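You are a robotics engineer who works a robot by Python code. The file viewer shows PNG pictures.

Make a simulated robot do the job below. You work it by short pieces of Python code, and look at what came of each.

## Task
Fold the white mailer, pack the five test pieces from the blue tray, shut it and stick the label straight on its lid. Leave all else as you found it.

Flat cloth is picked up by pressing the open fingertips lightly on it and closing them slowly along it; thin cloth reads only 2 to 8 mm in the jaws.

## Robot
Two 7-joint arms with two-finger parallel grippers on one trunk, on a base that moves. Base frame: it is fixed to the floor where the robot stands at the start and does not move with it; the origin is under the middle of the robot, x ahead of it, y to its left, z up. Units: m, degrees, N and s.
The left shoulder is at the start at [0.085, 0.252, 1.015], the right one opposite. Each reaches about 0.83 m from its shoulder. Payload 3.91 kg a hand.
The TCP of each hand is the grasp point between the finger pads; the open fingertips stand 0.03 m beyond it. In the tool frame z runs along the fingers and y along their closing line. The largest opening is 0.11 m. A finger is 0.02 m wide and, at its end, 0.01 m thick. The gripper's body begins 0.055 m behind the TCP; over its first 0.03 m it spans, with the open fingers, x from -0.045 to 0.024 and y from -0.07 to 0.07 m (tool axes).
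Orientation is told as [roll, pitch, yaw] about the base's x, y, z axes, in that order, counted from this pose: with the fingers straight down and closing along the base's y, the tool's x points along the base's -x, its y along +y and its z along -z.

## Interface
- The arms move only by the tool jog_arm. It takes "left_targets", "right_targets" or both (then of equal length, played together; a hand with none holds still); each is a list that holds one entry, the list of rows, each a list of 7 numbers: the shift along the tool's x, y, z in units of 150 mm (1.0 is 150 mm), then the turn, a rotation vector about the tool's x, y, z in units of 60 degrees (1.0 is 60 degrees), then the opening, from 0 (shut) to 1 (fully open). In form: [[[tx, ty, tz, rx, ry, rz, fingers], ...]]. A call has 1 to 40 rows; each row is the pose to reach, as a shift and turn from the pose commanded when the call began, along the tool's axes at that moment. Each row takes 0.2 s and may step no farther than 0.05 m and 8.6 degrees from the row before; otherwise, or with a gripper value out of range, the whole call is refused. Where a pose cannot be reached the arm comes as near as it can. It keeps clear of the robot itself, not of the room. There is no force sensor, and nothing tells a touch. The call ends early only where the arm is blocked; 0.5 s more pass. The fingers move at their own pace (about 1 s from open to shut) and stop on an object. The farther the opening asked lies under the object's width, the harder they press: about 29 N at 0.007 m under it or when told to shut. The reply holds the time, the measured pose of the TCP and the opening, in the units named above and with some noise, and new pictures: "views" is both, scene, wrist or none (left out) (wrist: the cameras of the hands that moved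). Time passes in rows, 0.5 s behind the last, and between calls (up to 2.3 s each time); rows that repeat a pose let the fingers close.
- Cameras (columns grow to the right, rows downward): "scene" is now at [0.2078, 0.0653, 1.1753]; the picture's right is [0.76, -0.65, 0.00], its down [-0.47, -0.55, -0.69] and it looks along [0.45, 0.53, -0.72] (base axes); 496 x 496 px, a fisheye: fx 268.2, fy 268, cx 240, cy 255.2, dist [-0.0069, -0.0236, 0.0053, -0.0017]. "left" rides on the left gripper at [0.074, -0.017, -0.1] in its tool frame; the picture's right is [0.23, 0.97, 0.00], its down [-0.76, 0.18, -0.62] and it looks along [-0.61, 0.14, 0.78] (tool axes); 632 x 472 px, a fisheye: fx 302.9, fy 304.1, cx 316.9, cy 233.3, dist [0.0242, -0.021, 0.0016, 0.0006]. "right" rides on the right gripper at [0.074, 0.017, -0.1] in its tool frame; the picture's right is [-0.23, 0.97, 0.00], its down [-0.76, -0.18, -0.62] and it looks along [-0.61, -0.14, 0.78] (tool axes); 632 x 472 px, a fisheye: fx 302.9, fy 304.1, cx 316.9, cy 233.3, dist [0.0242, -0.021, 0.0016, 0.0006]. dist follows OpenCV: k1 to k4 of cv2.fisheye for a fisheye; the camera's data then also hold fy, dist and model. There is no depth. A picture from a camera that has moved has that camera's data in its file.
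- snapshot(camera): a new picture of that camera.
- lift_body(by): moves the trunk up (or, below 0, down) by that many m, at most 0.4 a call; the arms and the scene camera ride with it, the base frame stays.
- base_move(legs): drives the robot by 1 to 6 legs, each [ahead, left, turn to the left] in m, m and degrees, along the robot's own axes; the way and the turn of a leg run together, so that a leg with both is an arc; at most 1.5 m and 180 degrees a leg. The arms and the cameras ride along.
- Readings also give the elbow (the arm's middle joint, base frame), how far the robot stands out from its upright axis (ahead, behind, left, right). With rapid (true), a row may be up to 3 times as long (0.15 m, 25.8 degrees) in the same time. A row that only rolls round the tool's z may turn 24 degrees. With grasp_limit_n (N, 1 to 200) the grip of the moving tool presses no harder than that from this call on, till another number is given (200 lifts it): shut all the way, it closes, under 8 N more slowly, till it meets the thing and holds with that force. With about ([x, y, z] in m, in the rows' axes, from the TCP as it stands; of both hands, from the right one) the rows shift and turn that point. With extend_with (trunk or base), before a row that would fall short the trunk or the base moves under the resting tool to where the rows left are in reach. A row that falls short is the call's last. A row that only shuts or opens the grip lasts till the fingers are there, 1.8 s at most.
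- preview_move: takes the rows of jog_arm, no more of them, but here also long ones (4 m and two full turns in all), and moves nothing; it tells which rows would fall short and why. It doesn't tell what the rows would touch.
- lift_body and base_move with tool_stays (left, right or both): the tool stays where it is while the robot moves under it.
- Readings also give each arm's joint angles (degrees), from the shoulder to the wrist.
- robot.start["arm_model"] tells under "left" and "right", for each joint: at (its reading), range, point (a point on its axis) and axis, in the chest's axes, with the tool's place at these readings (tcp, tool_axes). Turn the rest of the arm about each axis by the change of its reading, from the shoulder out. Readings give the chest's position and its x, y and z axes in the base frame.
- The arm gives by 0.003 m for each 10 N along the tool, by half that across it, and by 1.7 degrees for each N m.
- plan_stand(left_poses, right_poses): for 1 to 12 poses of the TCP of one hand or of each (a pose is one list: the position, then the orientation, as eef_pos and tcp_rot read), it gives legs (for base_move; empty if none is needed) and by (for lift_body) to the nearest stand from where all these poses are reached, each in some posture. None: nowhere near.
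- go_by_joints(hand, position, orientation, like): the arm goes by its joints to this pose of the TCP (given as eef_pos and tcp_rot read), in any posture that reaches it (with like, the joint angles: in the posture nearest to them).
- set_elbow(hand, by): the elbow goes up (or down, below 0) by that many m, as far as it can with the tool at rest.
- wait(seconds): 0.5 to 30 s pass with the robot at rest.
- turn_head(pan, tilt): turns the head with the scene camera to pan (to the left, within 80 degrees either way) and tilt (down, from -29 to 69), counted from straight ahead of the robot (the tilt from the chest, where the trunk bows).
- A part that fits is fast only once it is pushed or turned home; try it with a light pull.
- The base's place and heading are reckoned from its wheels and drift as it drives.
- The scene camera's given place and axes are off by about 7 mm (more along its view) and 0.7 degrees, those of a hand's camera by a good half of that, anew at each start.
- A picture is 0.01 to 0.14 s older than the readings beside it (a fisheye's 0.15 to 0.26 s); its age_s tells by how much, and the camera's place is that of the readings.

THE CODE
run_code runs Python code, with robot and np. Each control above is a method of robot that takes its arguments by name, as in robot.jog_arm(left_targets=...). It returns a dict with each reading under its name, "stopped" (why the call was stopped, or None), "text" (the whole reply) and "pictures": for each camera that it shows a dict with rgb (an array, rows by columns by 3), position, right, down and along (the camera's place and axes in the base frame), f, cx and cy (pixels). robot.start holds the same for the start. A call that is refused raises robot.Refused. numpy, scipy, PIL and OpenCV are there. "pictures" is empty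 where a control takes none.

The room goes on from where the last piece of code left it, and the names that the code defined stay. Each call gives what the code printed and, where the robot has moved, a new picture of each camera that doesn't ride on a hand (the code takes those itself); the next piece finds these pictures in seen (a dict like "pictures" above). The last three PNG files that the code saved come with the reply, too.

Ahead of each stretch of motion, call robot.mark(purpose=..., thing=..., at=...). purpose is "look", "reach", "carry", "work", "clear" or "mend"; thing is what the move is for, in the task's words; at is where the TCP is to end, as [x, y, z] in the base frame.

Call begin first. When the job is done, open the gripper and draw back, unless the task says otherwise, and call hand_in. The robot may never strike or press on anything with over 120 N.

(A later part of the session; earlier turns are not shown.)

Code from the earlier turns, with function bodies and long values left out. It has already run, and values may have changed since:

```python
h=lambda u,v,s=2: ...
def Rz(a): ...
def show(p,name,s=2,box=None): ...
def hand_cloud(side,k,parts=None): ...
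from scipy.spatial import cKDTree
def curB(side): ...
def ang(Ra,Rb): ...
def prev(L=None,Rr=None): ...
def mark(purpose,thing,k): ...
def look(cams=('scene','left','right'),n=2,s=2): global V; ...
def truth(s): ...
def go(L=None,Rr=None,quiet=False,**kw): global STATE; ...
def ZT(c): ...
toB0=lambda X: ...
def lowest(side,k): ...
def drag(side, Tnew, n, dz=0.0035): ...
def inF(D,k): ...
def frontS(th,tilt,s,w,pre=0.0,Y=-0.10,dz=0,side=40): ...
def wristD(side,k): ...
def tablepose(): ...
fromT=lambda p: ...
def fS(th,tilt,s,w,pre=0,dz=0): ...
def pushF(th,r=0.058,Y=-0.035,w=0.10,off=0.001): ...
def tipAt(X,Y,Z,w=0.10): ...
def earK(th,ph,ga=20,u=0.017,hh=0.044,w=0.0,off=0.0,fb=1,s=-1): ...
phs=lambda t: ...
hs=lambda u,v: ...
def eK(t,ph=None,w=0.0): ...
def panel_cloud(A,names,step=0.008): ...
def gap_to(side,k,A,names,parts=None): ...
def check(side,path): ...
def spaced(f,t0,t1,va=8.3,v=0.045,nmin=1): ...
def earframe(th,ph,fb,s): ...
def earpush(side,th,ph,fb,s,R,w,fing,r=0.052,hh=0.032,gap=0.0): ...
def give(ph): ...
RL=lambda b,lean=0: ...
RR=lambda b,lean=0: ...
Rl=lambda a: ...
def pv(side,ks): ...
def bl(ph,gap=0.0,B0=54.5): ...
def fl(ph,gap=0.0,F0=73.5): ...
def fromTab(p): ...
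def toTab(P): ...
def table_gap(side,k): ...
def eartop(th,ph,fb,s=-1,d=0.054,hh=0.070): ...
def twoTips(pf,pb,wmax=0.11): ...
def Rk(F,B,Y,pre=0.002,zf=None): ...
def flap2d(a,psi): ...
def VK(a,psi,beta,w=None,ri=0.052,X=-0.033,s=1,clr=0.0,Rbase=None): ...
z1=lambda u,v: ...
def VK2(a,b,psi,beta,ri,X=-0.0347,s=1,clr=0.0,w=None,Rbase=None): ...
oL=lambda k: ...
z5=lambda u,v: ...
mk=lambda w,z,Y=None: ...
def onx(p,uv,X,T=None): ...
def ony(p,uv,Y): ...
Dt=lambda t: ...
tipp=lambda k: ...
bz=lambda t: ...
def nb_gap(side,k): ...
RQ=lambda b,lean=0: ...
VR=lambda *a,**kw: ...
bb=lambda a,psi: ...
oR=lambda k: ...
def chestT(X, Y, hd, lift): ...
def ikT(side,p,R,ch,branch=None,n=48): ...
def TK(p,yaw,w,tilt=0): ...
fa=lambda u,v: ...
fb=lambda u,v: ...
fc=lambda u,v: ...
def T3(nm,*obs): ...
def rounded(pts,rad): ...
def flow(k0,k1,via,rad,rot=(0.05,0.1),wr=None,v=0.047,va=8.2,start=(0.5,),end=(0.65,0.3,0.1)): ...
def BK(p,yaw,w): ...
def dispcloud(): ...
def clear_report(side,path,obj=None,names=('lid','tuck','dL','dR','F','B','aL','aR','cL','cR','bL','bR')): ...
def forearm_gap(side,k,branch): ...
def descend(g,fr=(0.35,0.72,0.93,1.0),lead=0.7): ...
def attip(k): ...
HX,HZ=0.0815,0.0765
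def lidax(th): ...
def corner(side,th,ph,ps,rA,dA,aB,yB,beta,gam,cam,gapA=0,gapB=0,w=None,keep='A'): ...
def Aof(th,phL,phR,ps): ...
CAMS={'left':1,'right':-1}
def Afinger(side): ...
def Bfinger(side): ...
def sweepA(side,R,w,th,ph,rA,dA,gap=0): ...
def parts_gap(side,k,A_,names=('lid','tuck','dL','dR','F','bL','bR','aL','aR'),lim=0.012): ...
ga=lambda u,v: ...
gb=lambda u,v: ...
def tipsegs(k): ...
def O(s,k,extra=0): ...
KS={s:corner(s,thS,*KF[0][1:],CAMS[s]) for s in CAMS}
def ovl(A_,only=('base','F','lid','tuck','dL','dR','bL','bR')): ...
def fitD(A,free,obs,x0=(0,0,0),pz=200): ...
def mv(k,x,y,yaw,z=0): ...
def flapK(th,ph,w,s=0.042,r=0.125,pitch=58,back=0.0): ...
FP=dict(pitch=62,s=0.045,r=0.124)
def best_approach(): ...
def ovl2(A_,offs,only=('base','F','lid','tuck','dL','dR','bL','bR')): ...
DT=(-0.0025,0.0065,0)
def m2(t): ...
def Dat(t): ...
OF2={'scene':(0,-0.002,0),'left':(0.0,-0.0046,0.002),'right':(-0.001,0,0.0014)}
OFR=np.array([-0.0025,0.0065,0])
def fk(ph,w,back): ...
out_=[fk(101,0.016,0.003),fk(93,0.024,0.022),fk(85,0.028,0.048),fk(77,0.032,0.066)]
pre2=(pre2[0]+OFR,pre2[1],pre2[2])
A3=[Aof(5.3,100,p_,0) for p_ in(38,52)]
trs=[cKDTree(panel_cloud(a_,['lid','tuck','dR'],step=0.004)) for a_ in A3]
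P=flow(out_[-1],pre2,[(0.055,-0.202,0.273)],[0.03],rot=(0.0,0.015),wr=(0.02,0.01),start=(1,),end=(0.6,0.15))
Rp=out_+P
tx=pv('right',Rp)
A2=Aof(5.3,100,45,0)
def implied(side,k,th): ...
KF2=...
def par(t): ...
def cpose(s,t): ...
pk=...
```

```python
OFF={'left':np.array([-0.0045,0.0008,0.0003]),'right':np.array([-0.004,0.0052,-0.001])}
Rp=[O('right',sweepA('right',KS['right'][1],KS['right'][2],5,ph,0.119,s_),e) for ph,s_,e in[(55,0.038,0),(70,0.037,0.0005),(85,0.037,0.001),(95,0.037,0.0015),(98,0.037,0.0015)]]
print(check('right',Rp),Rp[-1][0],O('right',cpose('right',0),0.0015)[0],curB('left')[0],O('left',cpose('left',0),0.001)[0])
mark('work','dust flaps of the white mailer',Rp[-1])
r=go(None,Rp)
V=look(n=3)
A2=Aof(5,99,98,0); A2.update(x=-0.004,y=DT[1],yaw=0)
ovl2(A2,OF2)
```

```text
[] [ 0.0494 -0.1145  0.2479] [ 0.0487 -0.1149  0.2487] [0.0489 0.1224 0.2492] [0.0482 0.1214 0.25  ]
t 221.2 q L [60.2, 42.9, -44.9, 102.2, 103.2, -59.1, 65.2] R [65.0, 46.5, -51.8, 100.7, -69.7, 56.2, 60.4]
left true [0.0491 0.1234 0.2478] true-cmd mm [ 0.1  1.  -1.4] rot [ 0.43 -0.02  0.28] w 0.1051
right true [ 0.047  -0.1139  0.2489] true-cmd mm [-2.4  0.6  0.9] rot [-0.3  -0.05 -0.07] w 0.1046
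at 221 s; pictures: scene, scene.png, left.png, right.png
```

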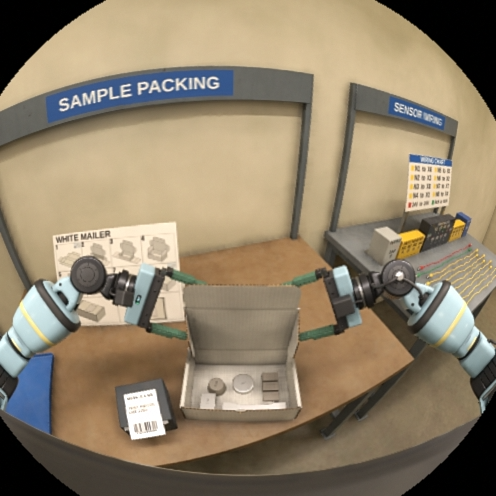

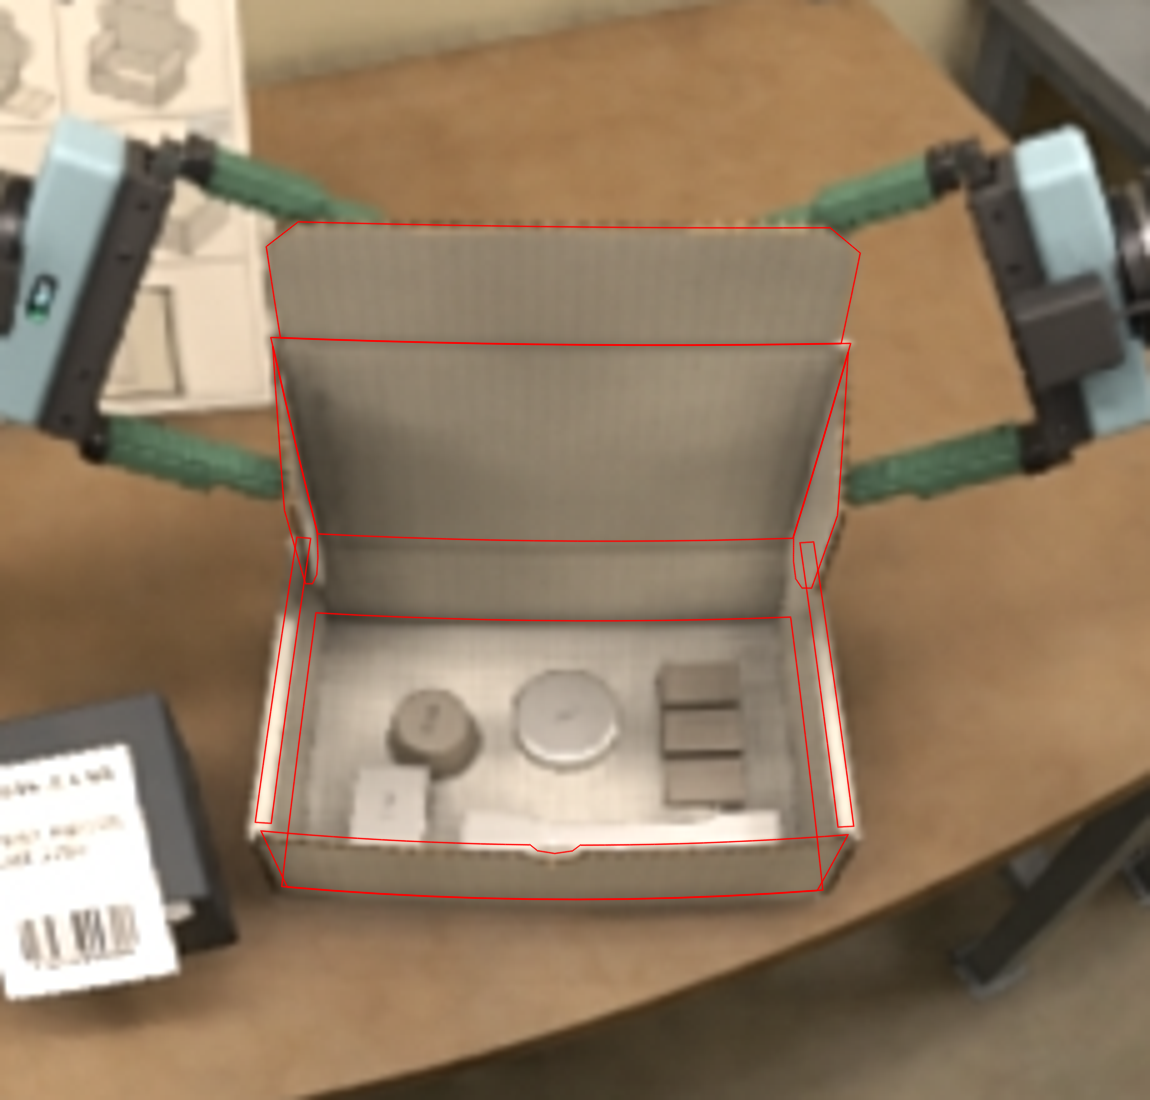

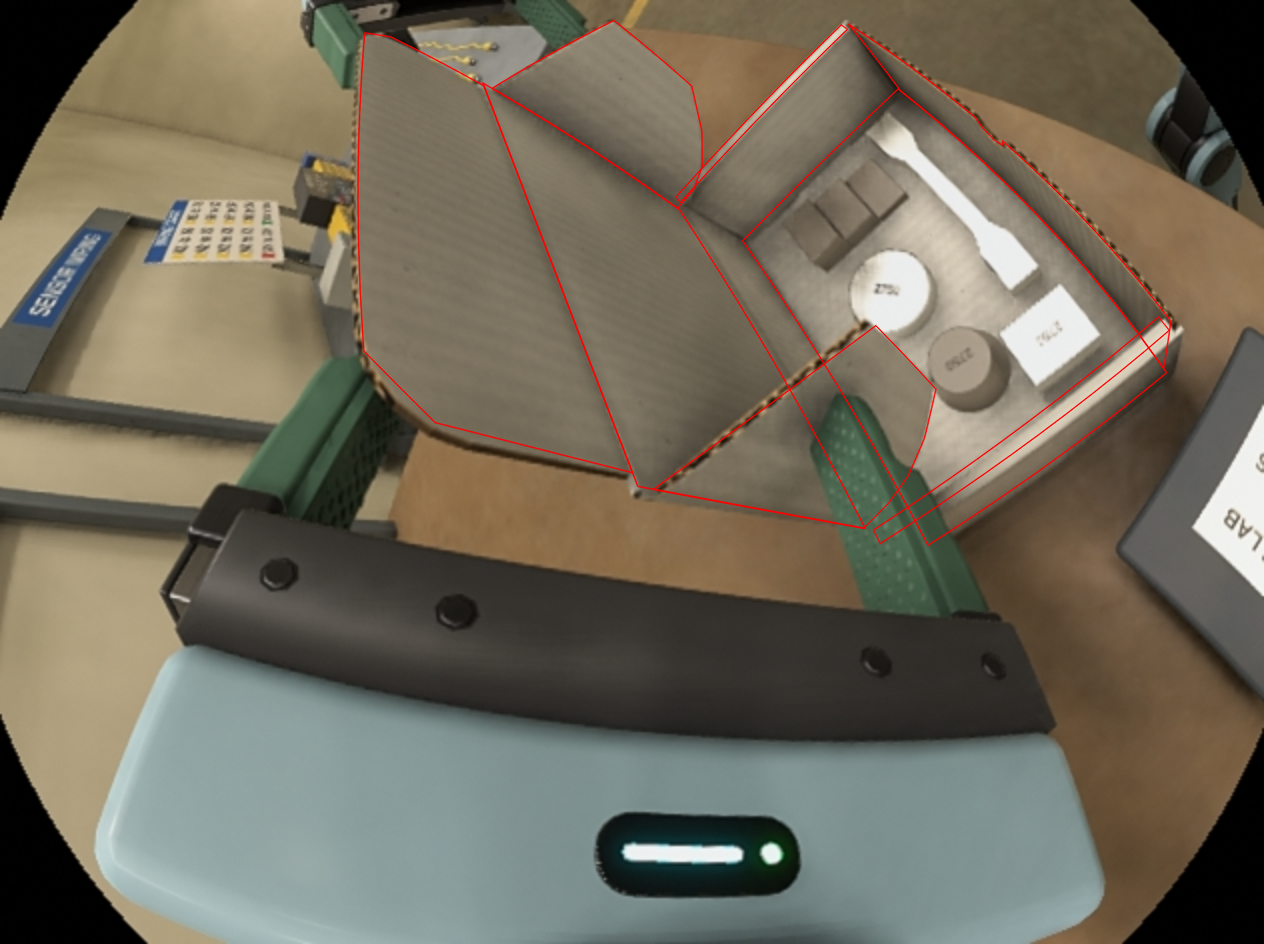

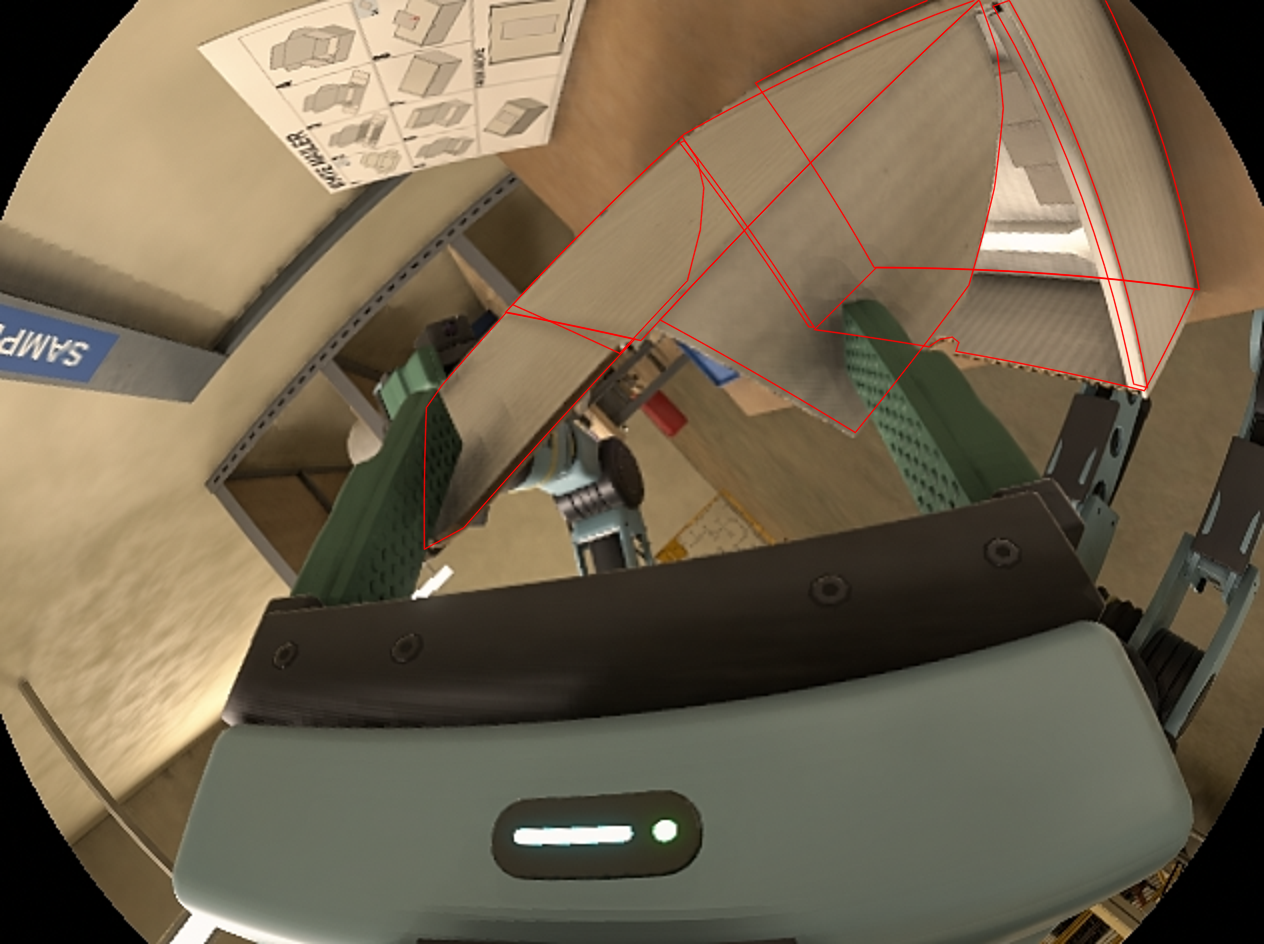

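```python
w0=KS['left'][2]
ts=[0.25,0.6,0.95,1.3,1.65,1.93,2.0]
EX={'left':0.001,'right':0.0018}
Lp=[O('left',corner('left',*par(t),1,w=w0),EX['left']) for t in ts]; Rp=[O('right',corner('right',*par(t),-1,w=w0),EX['right']) for t in ts]
print(check('left',Lp),check('right',Rp)); prev(Lp,Rp)
assert not check('left',Lp) and not check('right',Rp)
mark('work','lid of the white mailer',Lp[-1])
r=go(Lp,Rp)
V=look(n=3)
A2=Aof(42,99,99,1); A2.update(x=-0.004,y=DT[1],yaw=0)
ovl2(A2,OF2)
```

```text
[] []
rows 7 min hand gap 0.131 at 0
every row is in reach
t 223.0 q L [39.7, 47.5, -37.0, 114.8, 106.6, -54.8, 17.4] R [43.8, 52.1, -43.0, 113.3, -65.9, 52.0, 11.8]
left true [-0.0448  0.1255  0.2007] true-cmd mm [ 0.1  0.6 -1.3] rot [ 0.3  -0.08  0.35] w 0.1053
right true [-0.0467 -0.1184  0.1995] true-cmd mm [-2.3 -0.2 -1.2] rot [-0.02 -0.08 -0.32] w 0.105
at 223 s; pictures: scene, scene.png, left.png, right.png
```

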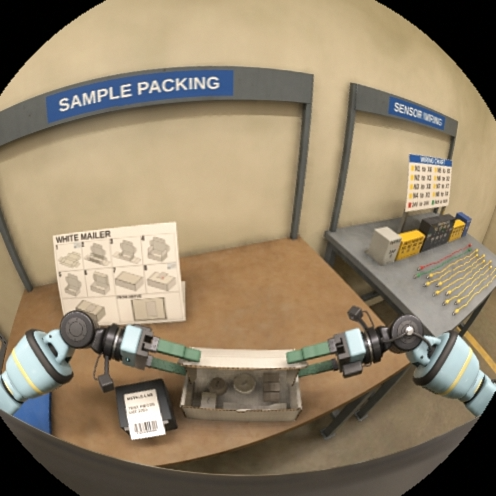

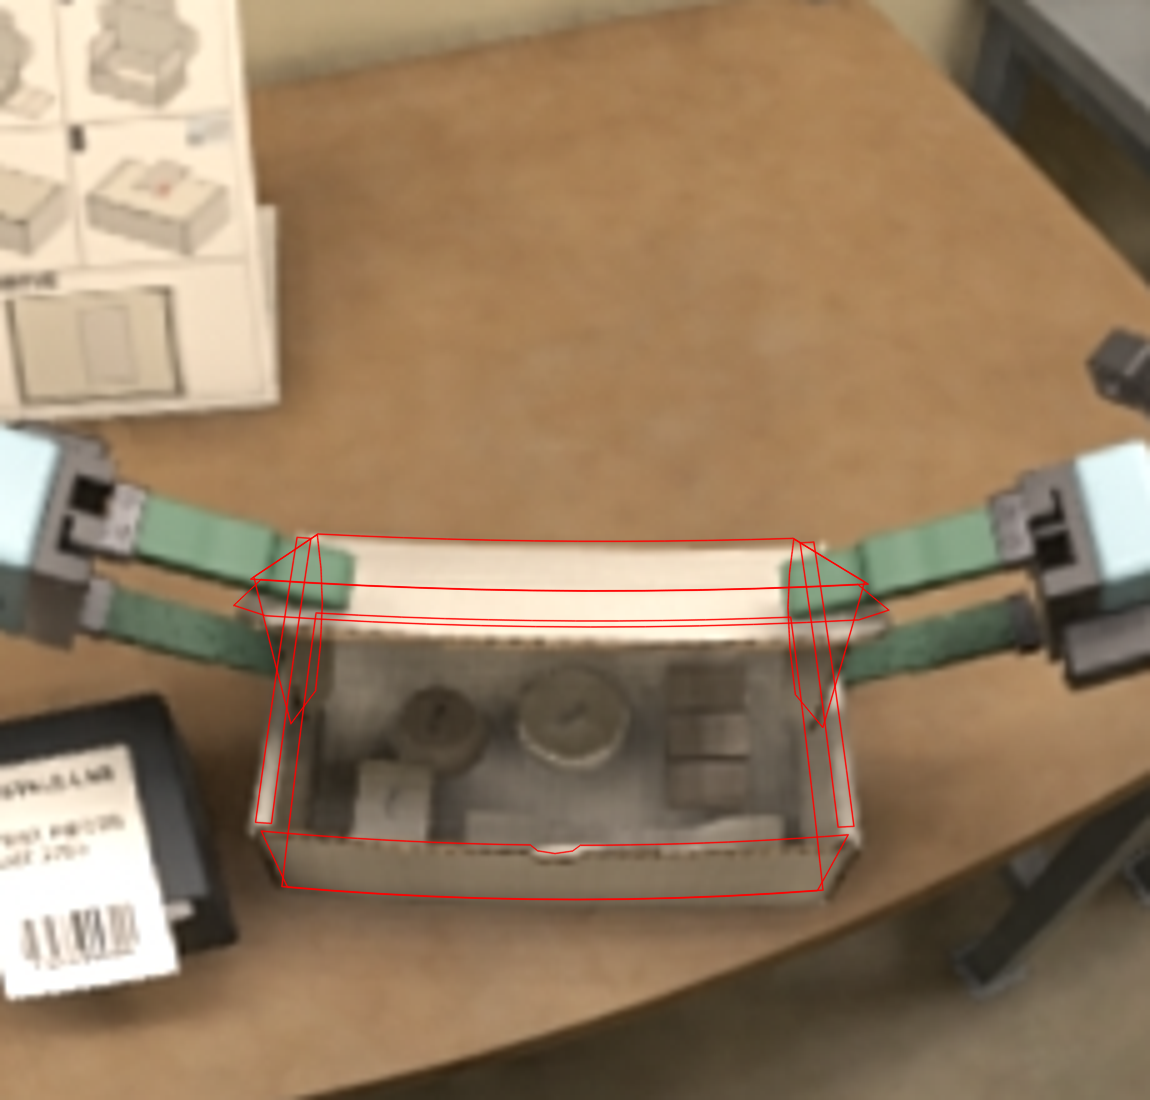

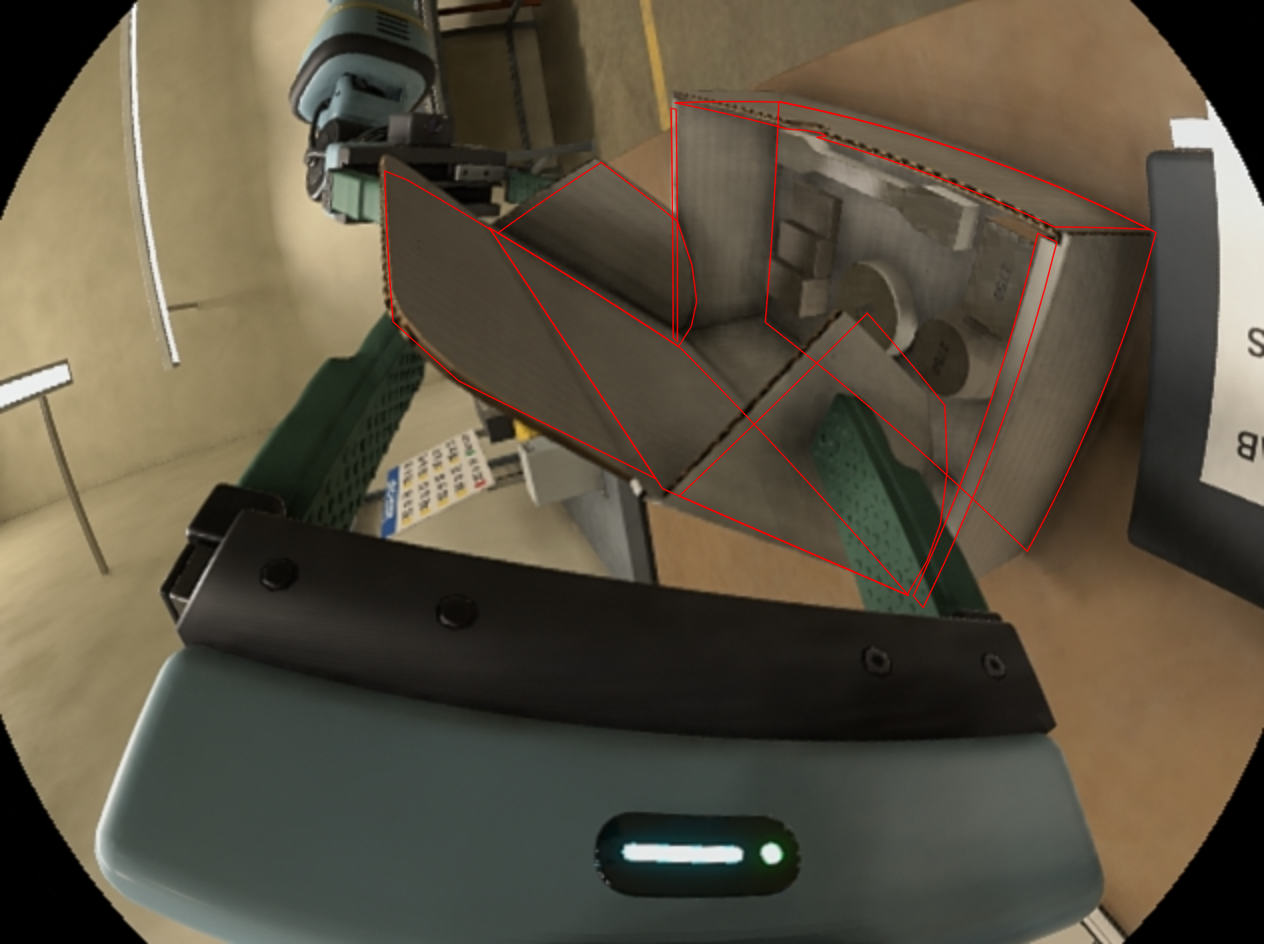

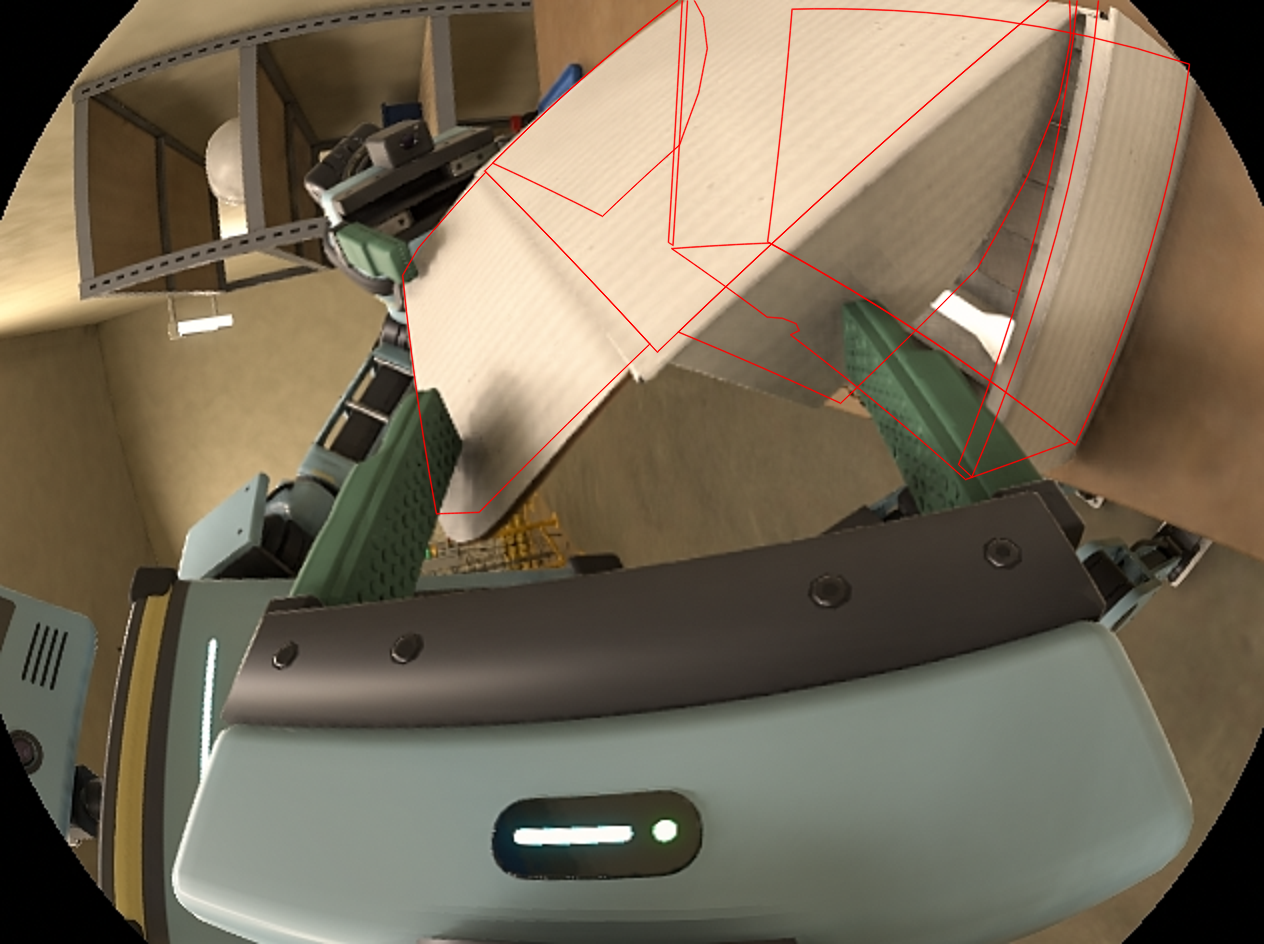

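```python
pl,pr=V['left'],V['right']
A4=Aof(42,100,100,2)
obsL=[(pl,'lid',(.315,.118),h(640,492)),(pl,'lid',(.315,-.114),h(494,229)),(pl,'dL',(.287,.184),h(841,313)),(pl,'dR',(.287,-.184),h(596,158)),(pl,'base',(-.083,.129,.0775),h(1064,235)),(pl,'base',(-.083,.129,.001),h(1155,232)),(pl,'base',(-.083,-.129,.0775),h(673,93)),(pl,'base',(.0805,-.1205,.002),h(766,316)),(pl,'F',(-.1567,.0105),h(822,126)),(pl,'tuck',(.3805,-.1085),h(383,158))]
xL=fitD(A4,['yaw','lid','dL','dR','tuck'],obsL)
obsR=[(pr,'base',(.083,-.129,0.001),h(1192,70)),(pr,'lid',(.157,-.118,0),h(1076,8)),(pr,'lid',(.315,.118,0),h(474,177)),(pr,'lid',(.315,-.118,0),h(640,380)),(pr,'base',(.083,-.129,0.0775),h(1113,8)),(pr,'dR',(.287,-.184),h(824,407)),(pr,'tuck',(.3805,-.1085),h(462,541))]
xR=fitD(A4,['yaw','lid','dR','tuck'],obsR)
```

```text
offset mm [-7.  -1.4  1.3] {'yaw': -1.7, 'lid': 40.7, 'dL': 102.6, 'dR': 104.3, 'tuck': 5.6} res [ 4.1  2.4 -4.9 -2.4 -0.1  0.3 -0.2  0.1 -1.7 -2.3  0.9 -0.7 -1.4 -1.8  0.3 -1.1 -2.5  2.1  2.5  1.8]
offset mm [-9.   6.6  1.8] {'yaw': -1.5, 'lid': 42.1, 'dR': 102.6, 'tuck': 4.3} res [ 0.9  5.2 -1.1 -3.6  3.5 -3.8  3.2 -2.6 -3.4 -0.4 -1.8  1.8 -1.7  4.1]
at 223 s; pictures: none, as the robot has not moved
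```

```python
DD={'left':[-0.005,0.0,-0.8,0.0003],'right':[-0.0055,0.0056,-0.8,0.0]}
def OO(s,k,extra=None):
    k=mv(k,*DD[s]); e=EX[s] if extra is None else extra; return (k[0]+[0,-e*(1 if s=='left' else -1),0],k[1],k[2])
EX={'left':0.0003,'right':0.001}
ts=[2.45,2.95,3.45,3.9]
Lp=[OO('left',cpose('left',t)) for t in ts]; Rp=[OO('right',cpose('right',t)) for t in ts]
Lp.append(Lp[-1]); Rp.append(Rp[-1])
print(check('left',Lp),check('right',Rp),[round(k[2],4) for k in Lp]); prev(Lp,Rp)
assert not check('left',Lp) and not check('right',Rp)
mark('work','tuck flap of the white mailer',Lp[-1])
r=go(Lp,Rp)
V=look(n=3)
p_=par(ts[-1]); A2=Aof(p_[0],100,100,p_[2]); A2.update(x=-0.007,y=0.005,yaw=-1.2)
ovl2(A2,OF2)
```

```text
[] [] [np.float64(0.0979), np.float64(0.0931), np.float64(0.0867), np.float64(0.0801), np.float64(0.0801)]
rows 5 min hand gap 0.139 at 3
every row is in reach
t 224.3 q L [43.4, 49.9, -42.4, 120.8, 90.8, -58.4, 7.7] R [46.9, 54.8, -47.7, 121.6, -85.7, 53.3, 6.4]
left true [-0.0622  0.1273  0.1781] true-cmd mm [-1.   2.6 -2.3] rot [0.32 0.41 0.59] w 0.0816
right true [-0.067  -0.1191  0.1811] true-cmd mm [-1.8 -2.4  1. ] rot [-0.29  0.1  -0.5 ] w 0.0805
at 224 s; pictures: scene, scene.png, left.png, right.png
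```

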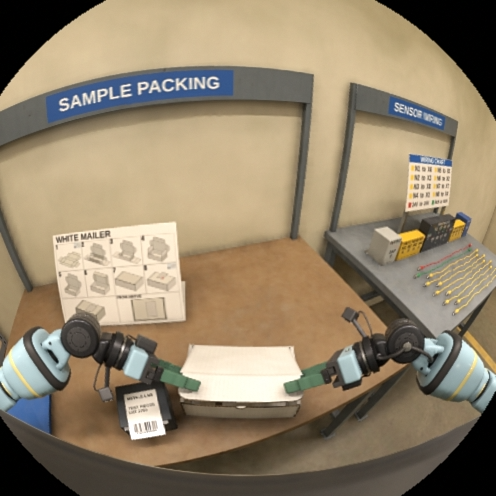

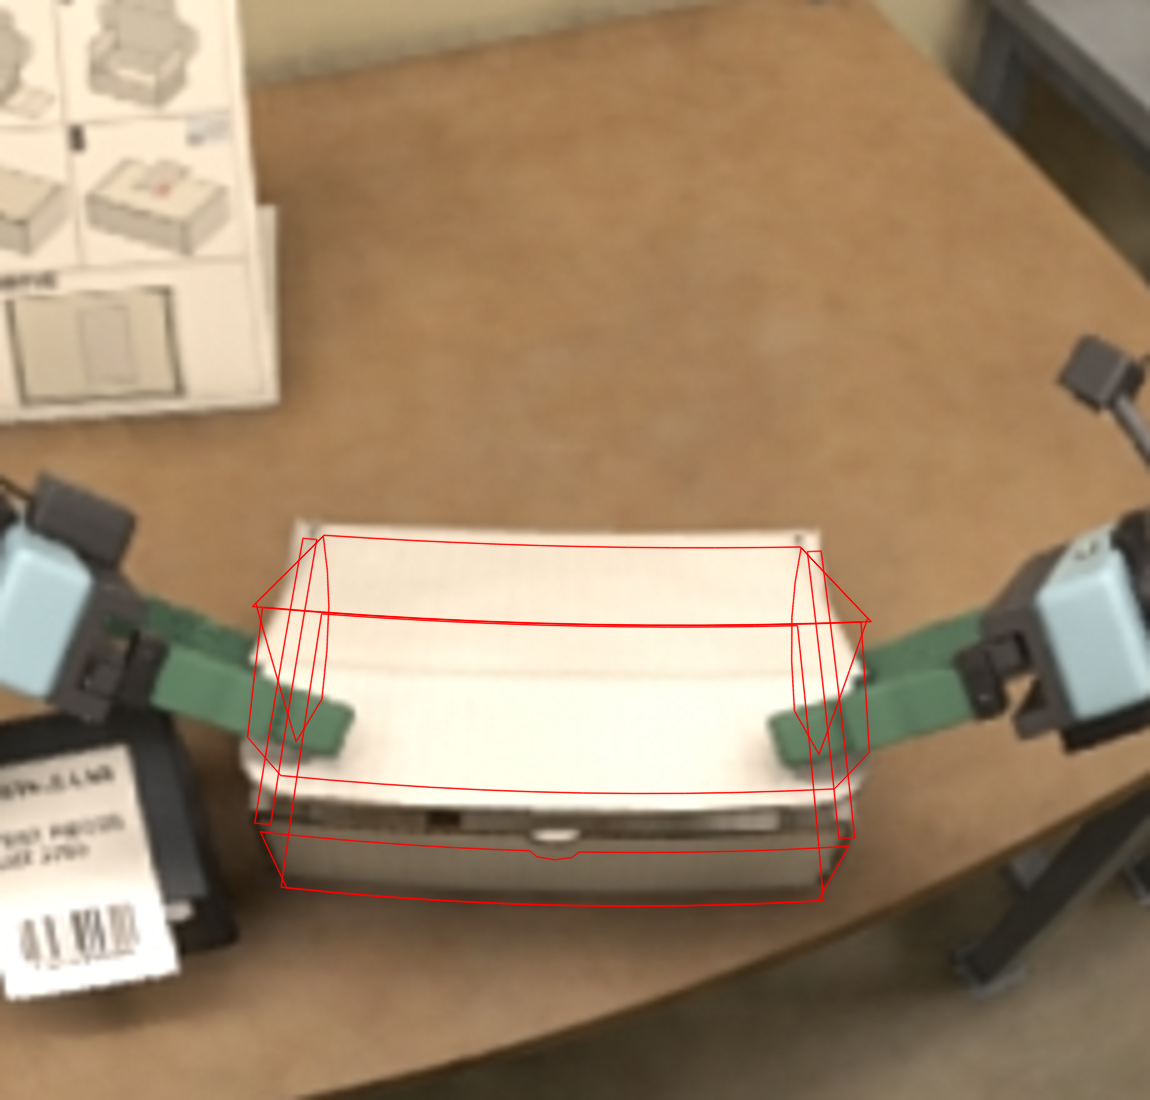

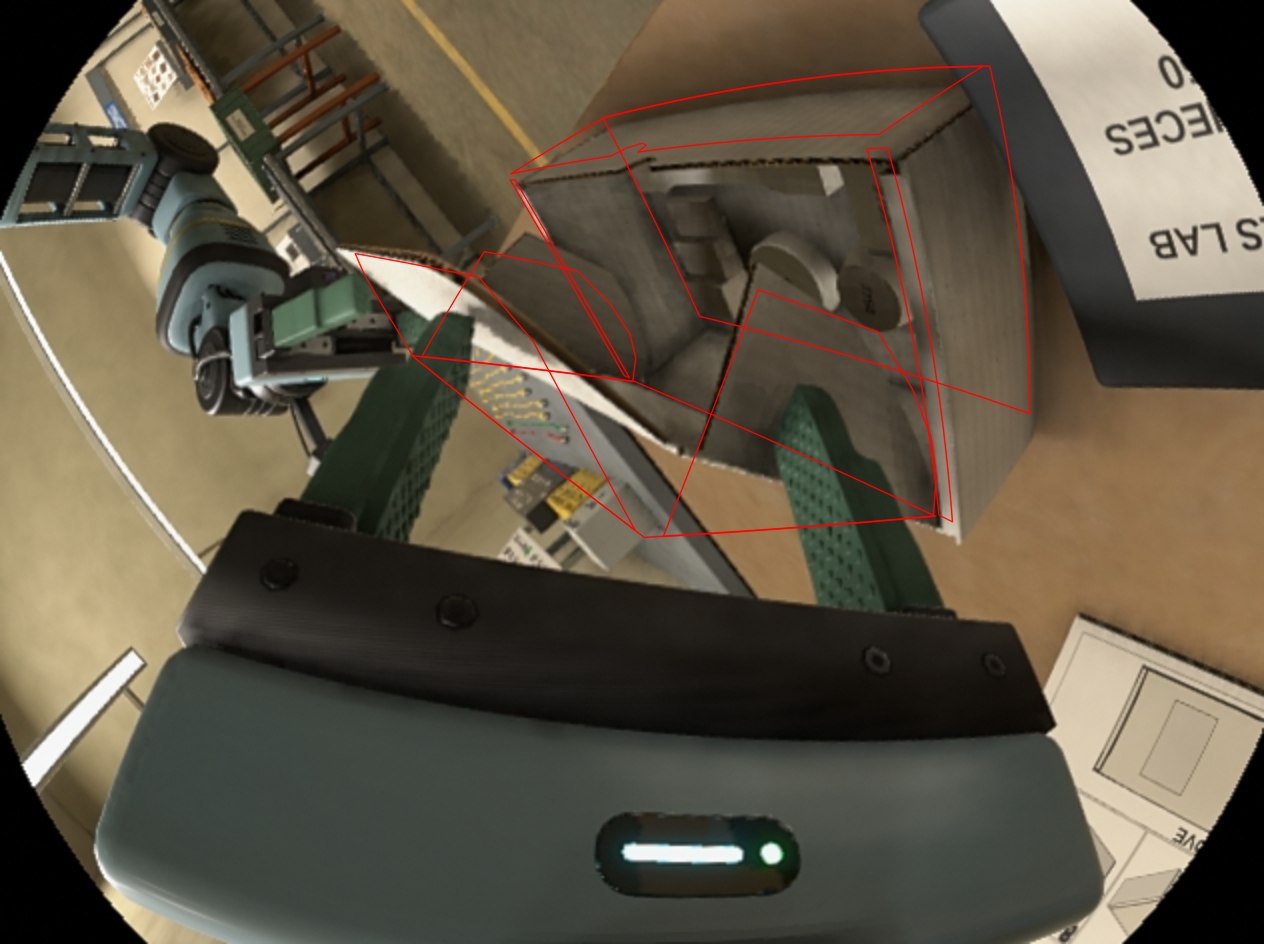

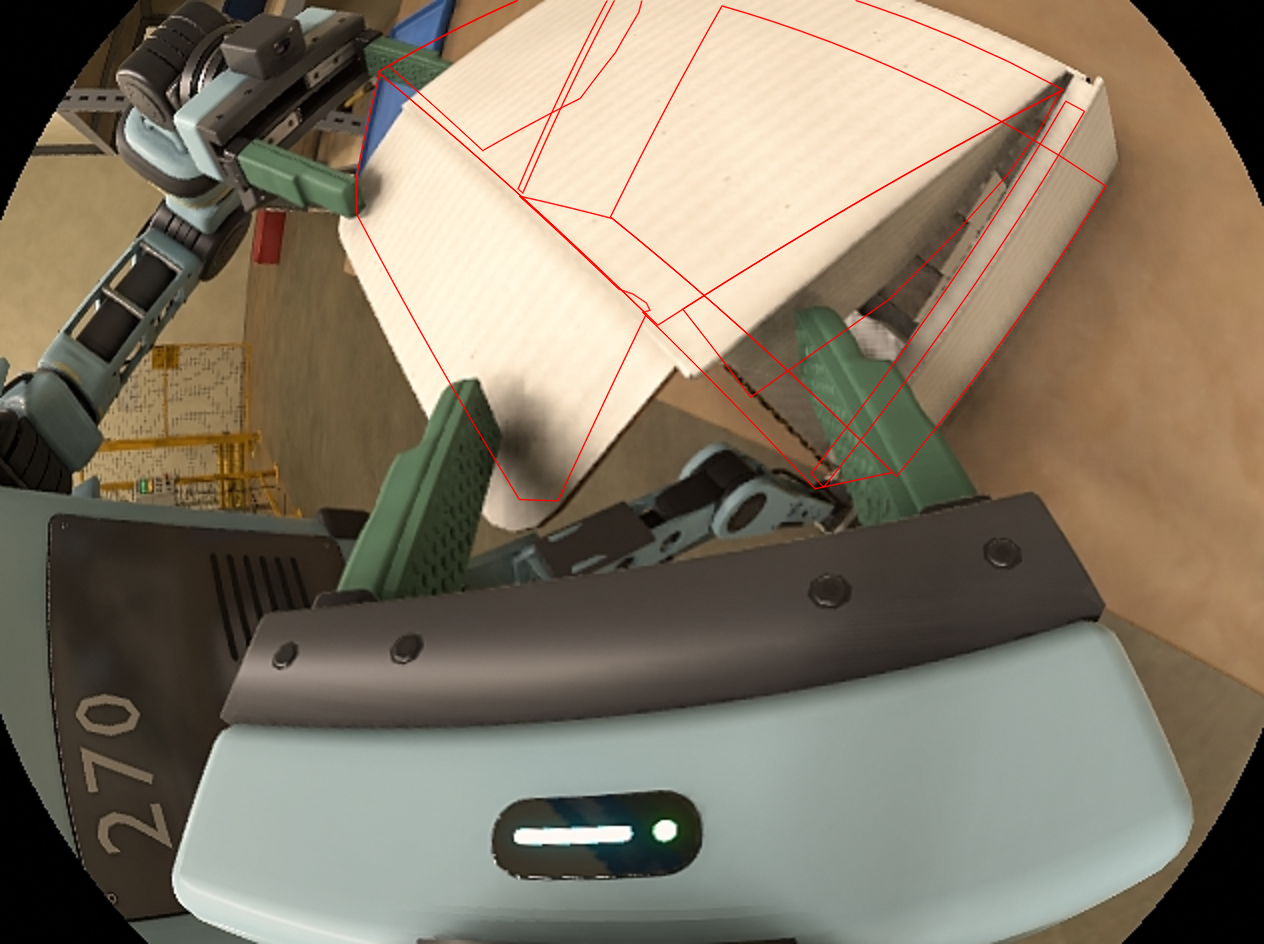

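```python
V=look(n=5); pl,pr=V['left'],V['right']
show(pl,'a.png',4,(150,20,540,290)); show(pr,'b.png',4,(150,10,580,290))
```

```text
at 224 s; pictures: right.png, a.png, b.png
```

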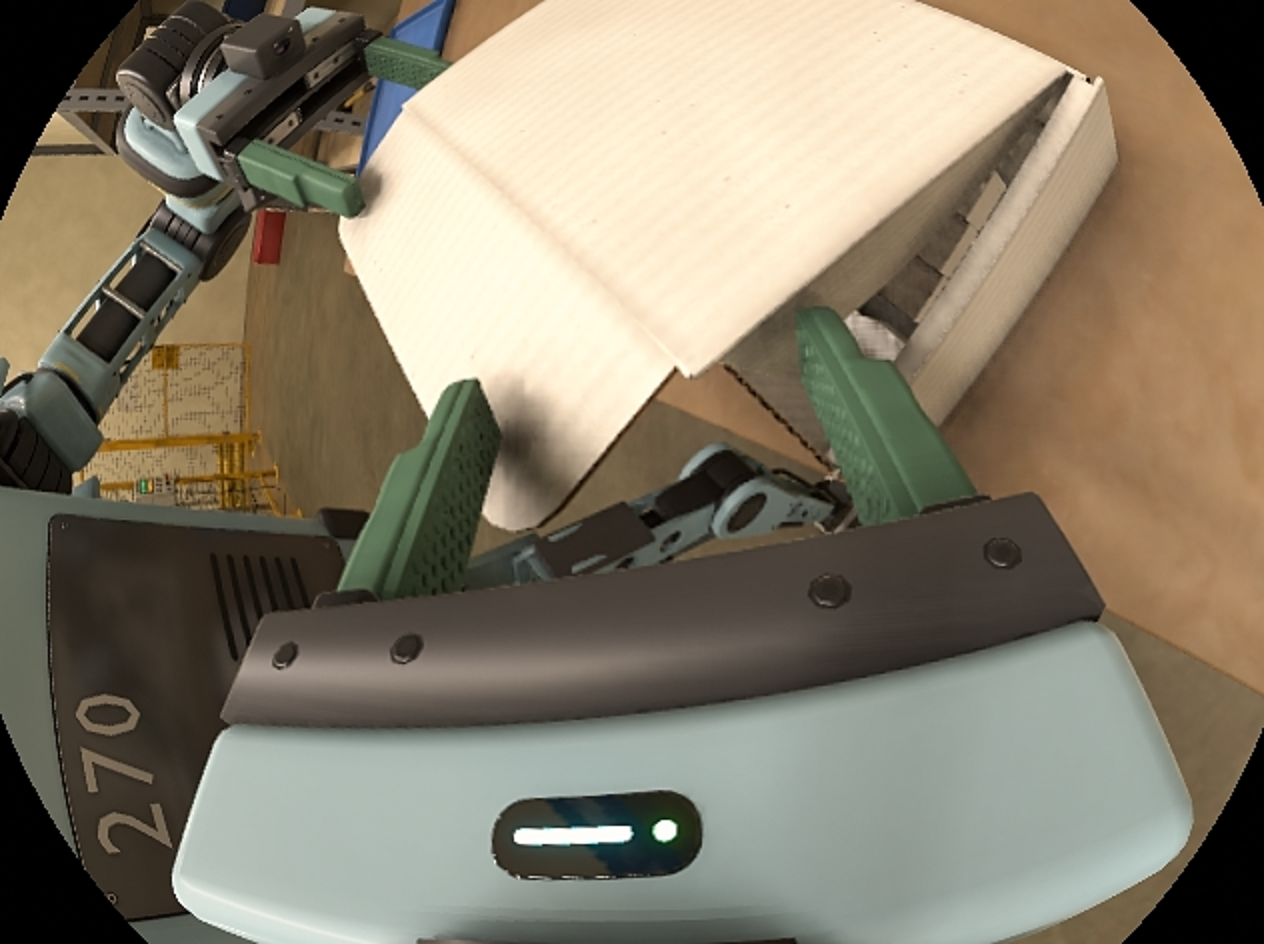

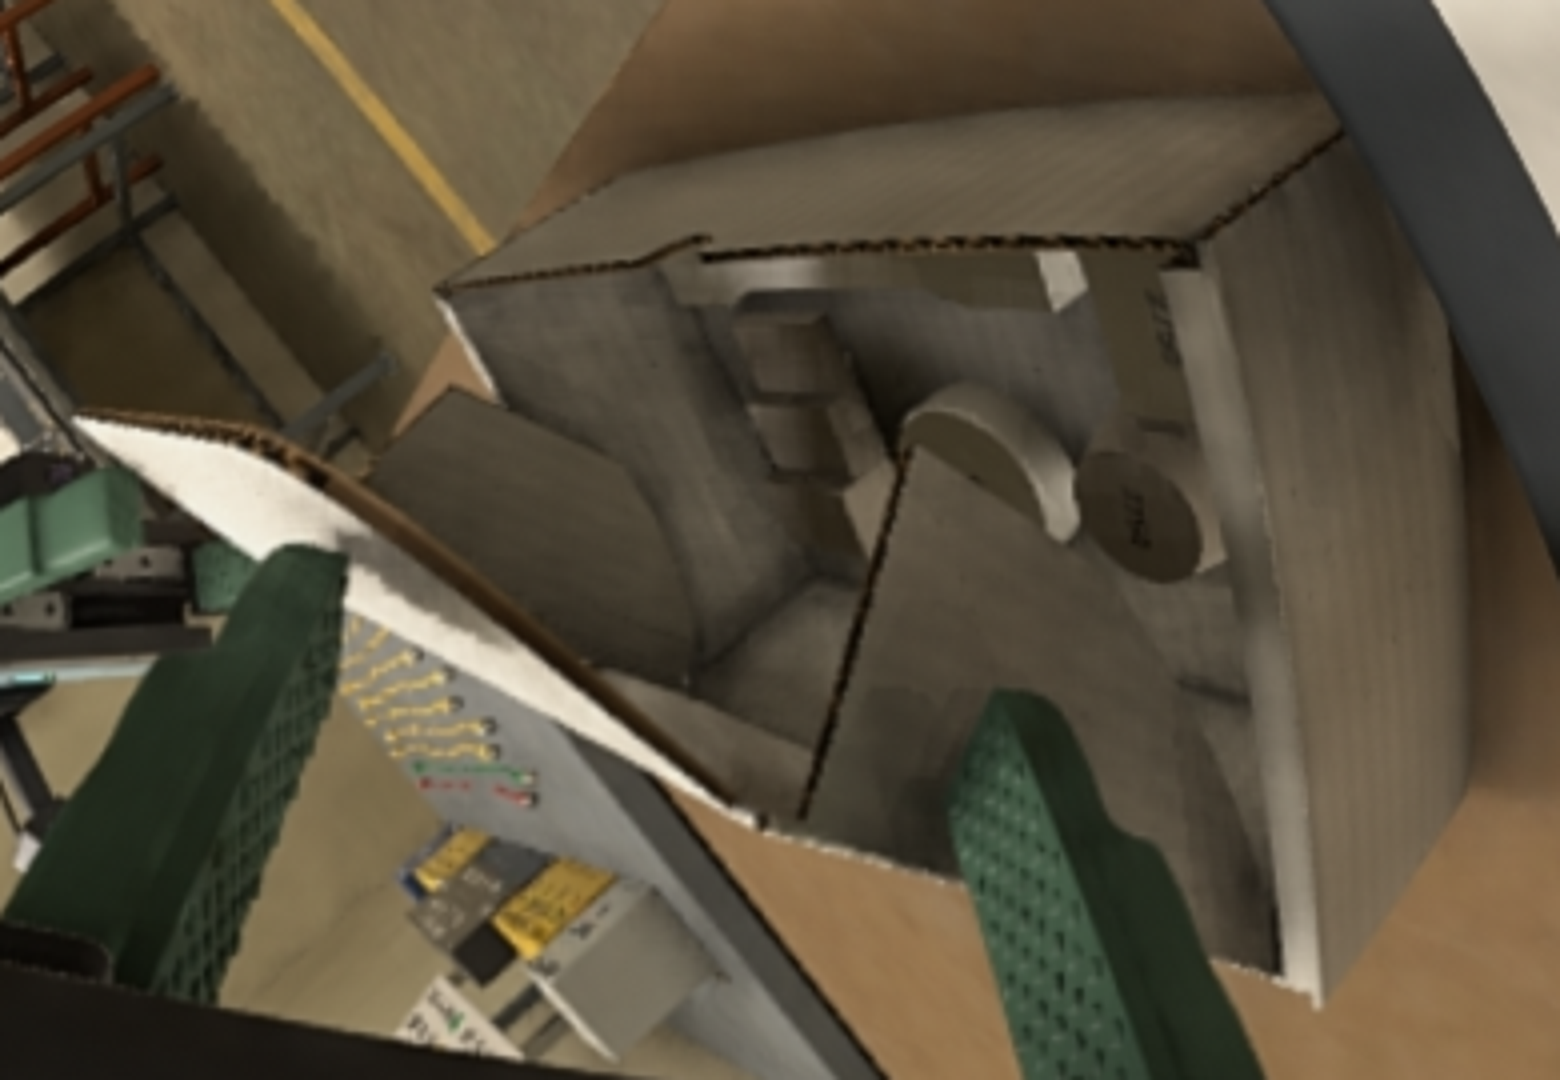

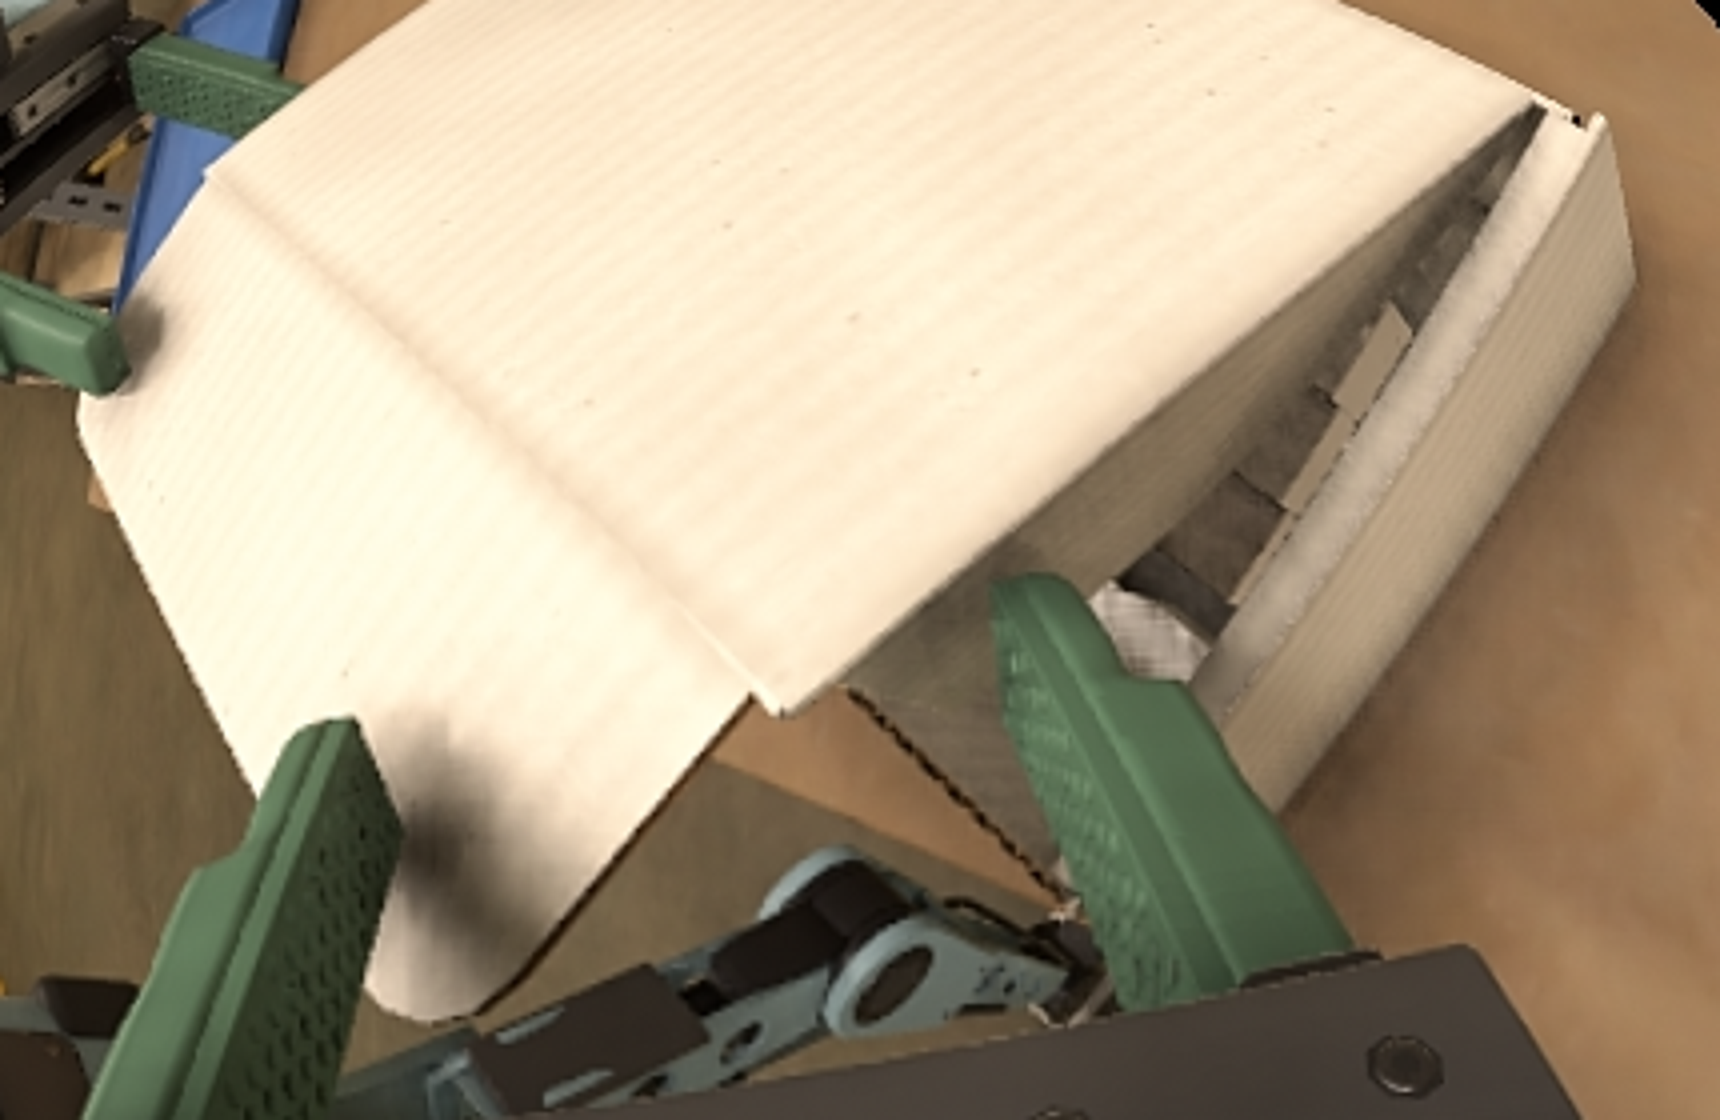

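```python
ga=lambda u,v:((u+.5)/4-.5+150,(v+.5)/4-.5+20); gb=lambda u,v:((u+.5)/4-.5+150,(v+.5)/4-.5+10)
A4=Aof(55,108,108,15)
obsL=[(pl,'lid',(.315,.118),ga(762,822)),(pl,'dL',(.287,.184),ga(908,448)),(pl,'dR',(.287,-.184),ga(452,388)),(pl,'dR',(.2255,-.184),ga(620,460)),(pl,'base',(-.083,.129,.0775),ga(1202,240)),(pl,'base',(.083,.129,.0775),ga(1320,1006)),(pl,'base',(-.083,-.129,.0775),ga(436,290)),(pl,'base',(.083,.129,.001),ga(1472,775)),(pl,'F',(-.1567,.0105),ga(702,259)),(pl,'tuck',(.3805,-.1085),ga(78,412)),(pl,'tuck',(.3805,.1085),ga(318,475))]
xL=fitD(A4,['yaw','lid','dL','dR','tuck'],obsL)
obsR=[(pr,'base',(.083,-.129,0.001),gb(1636,280)),(pr,'lid',(.157,-.118,0),gb(1538,98)),(pr,'lid',(.315,.118,0),gb(204,175)),(pr,'lid',(.315,-.118,0),gb(780,715)),(pr,'base',(.083,-.129,0.0775),gb(1600,116)),(pr,'tuck',(.3805,-.1085),gb(410,1017)),(pr,'tuck',(.3805,.1085),gb(78,425)),(pr,'dR',(.287,-.184),gb(1066,900))]
xR=fitD(A4,['yaw','lid','dR','tuck'],obsR)
for s,x in(('left',xL),('right',xR)):
    k=truth(s); kk=(Rz(-x[3])@(k[0]-np.r_[x[:2],0]),Rz(-x[3])@k[1],k[2]); print(s,implied(s,kk,x[4]-0.5))
```

```text
offset mm [-0.5  2.9  3.5] {'yaw': -1.0, 'lid': 56.5, 'dL': 120.1, 'dR': 107.5, 'tuck': 16.6} res [ 4.7  0.9  0.2  0.4 -1.1 -0.5  0.1  1.2 -2.2 -2.1 -0.6 -0.4 -3.5 -0.2 -0.5  0.8 -3.2 -1.4 -0.   3.5  1.2 -0.4]
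offset mm [-3.2  5.8  5.6] {'yaw': -0.9, 'lid': 56.7, 'dR': 74.9, 'tuck': 18.1} res [-3.1  4.7 -2.1 -1.  -1.  -2.1 -2.6 -0.5 -2.7  2.   1.7  9.1 -0.8 -6.8  6.3 -7.2]
left {'ph': 114, 'A(r,s)': (0.128, 0.009), 'zA': 0.047, 'ps': 16, 'B(y,a)': (0.083, 0.049), 'zB': 0.104}
right {'ph': 113, 'A(r,s)': (0.128, 0.004), 'zA': 0.051, 'ps': 12, 'B(y,a)': (0.086, 0.048), 'zB': 0.107}
at 224 s; pictures: none, as the robot has not moved
```

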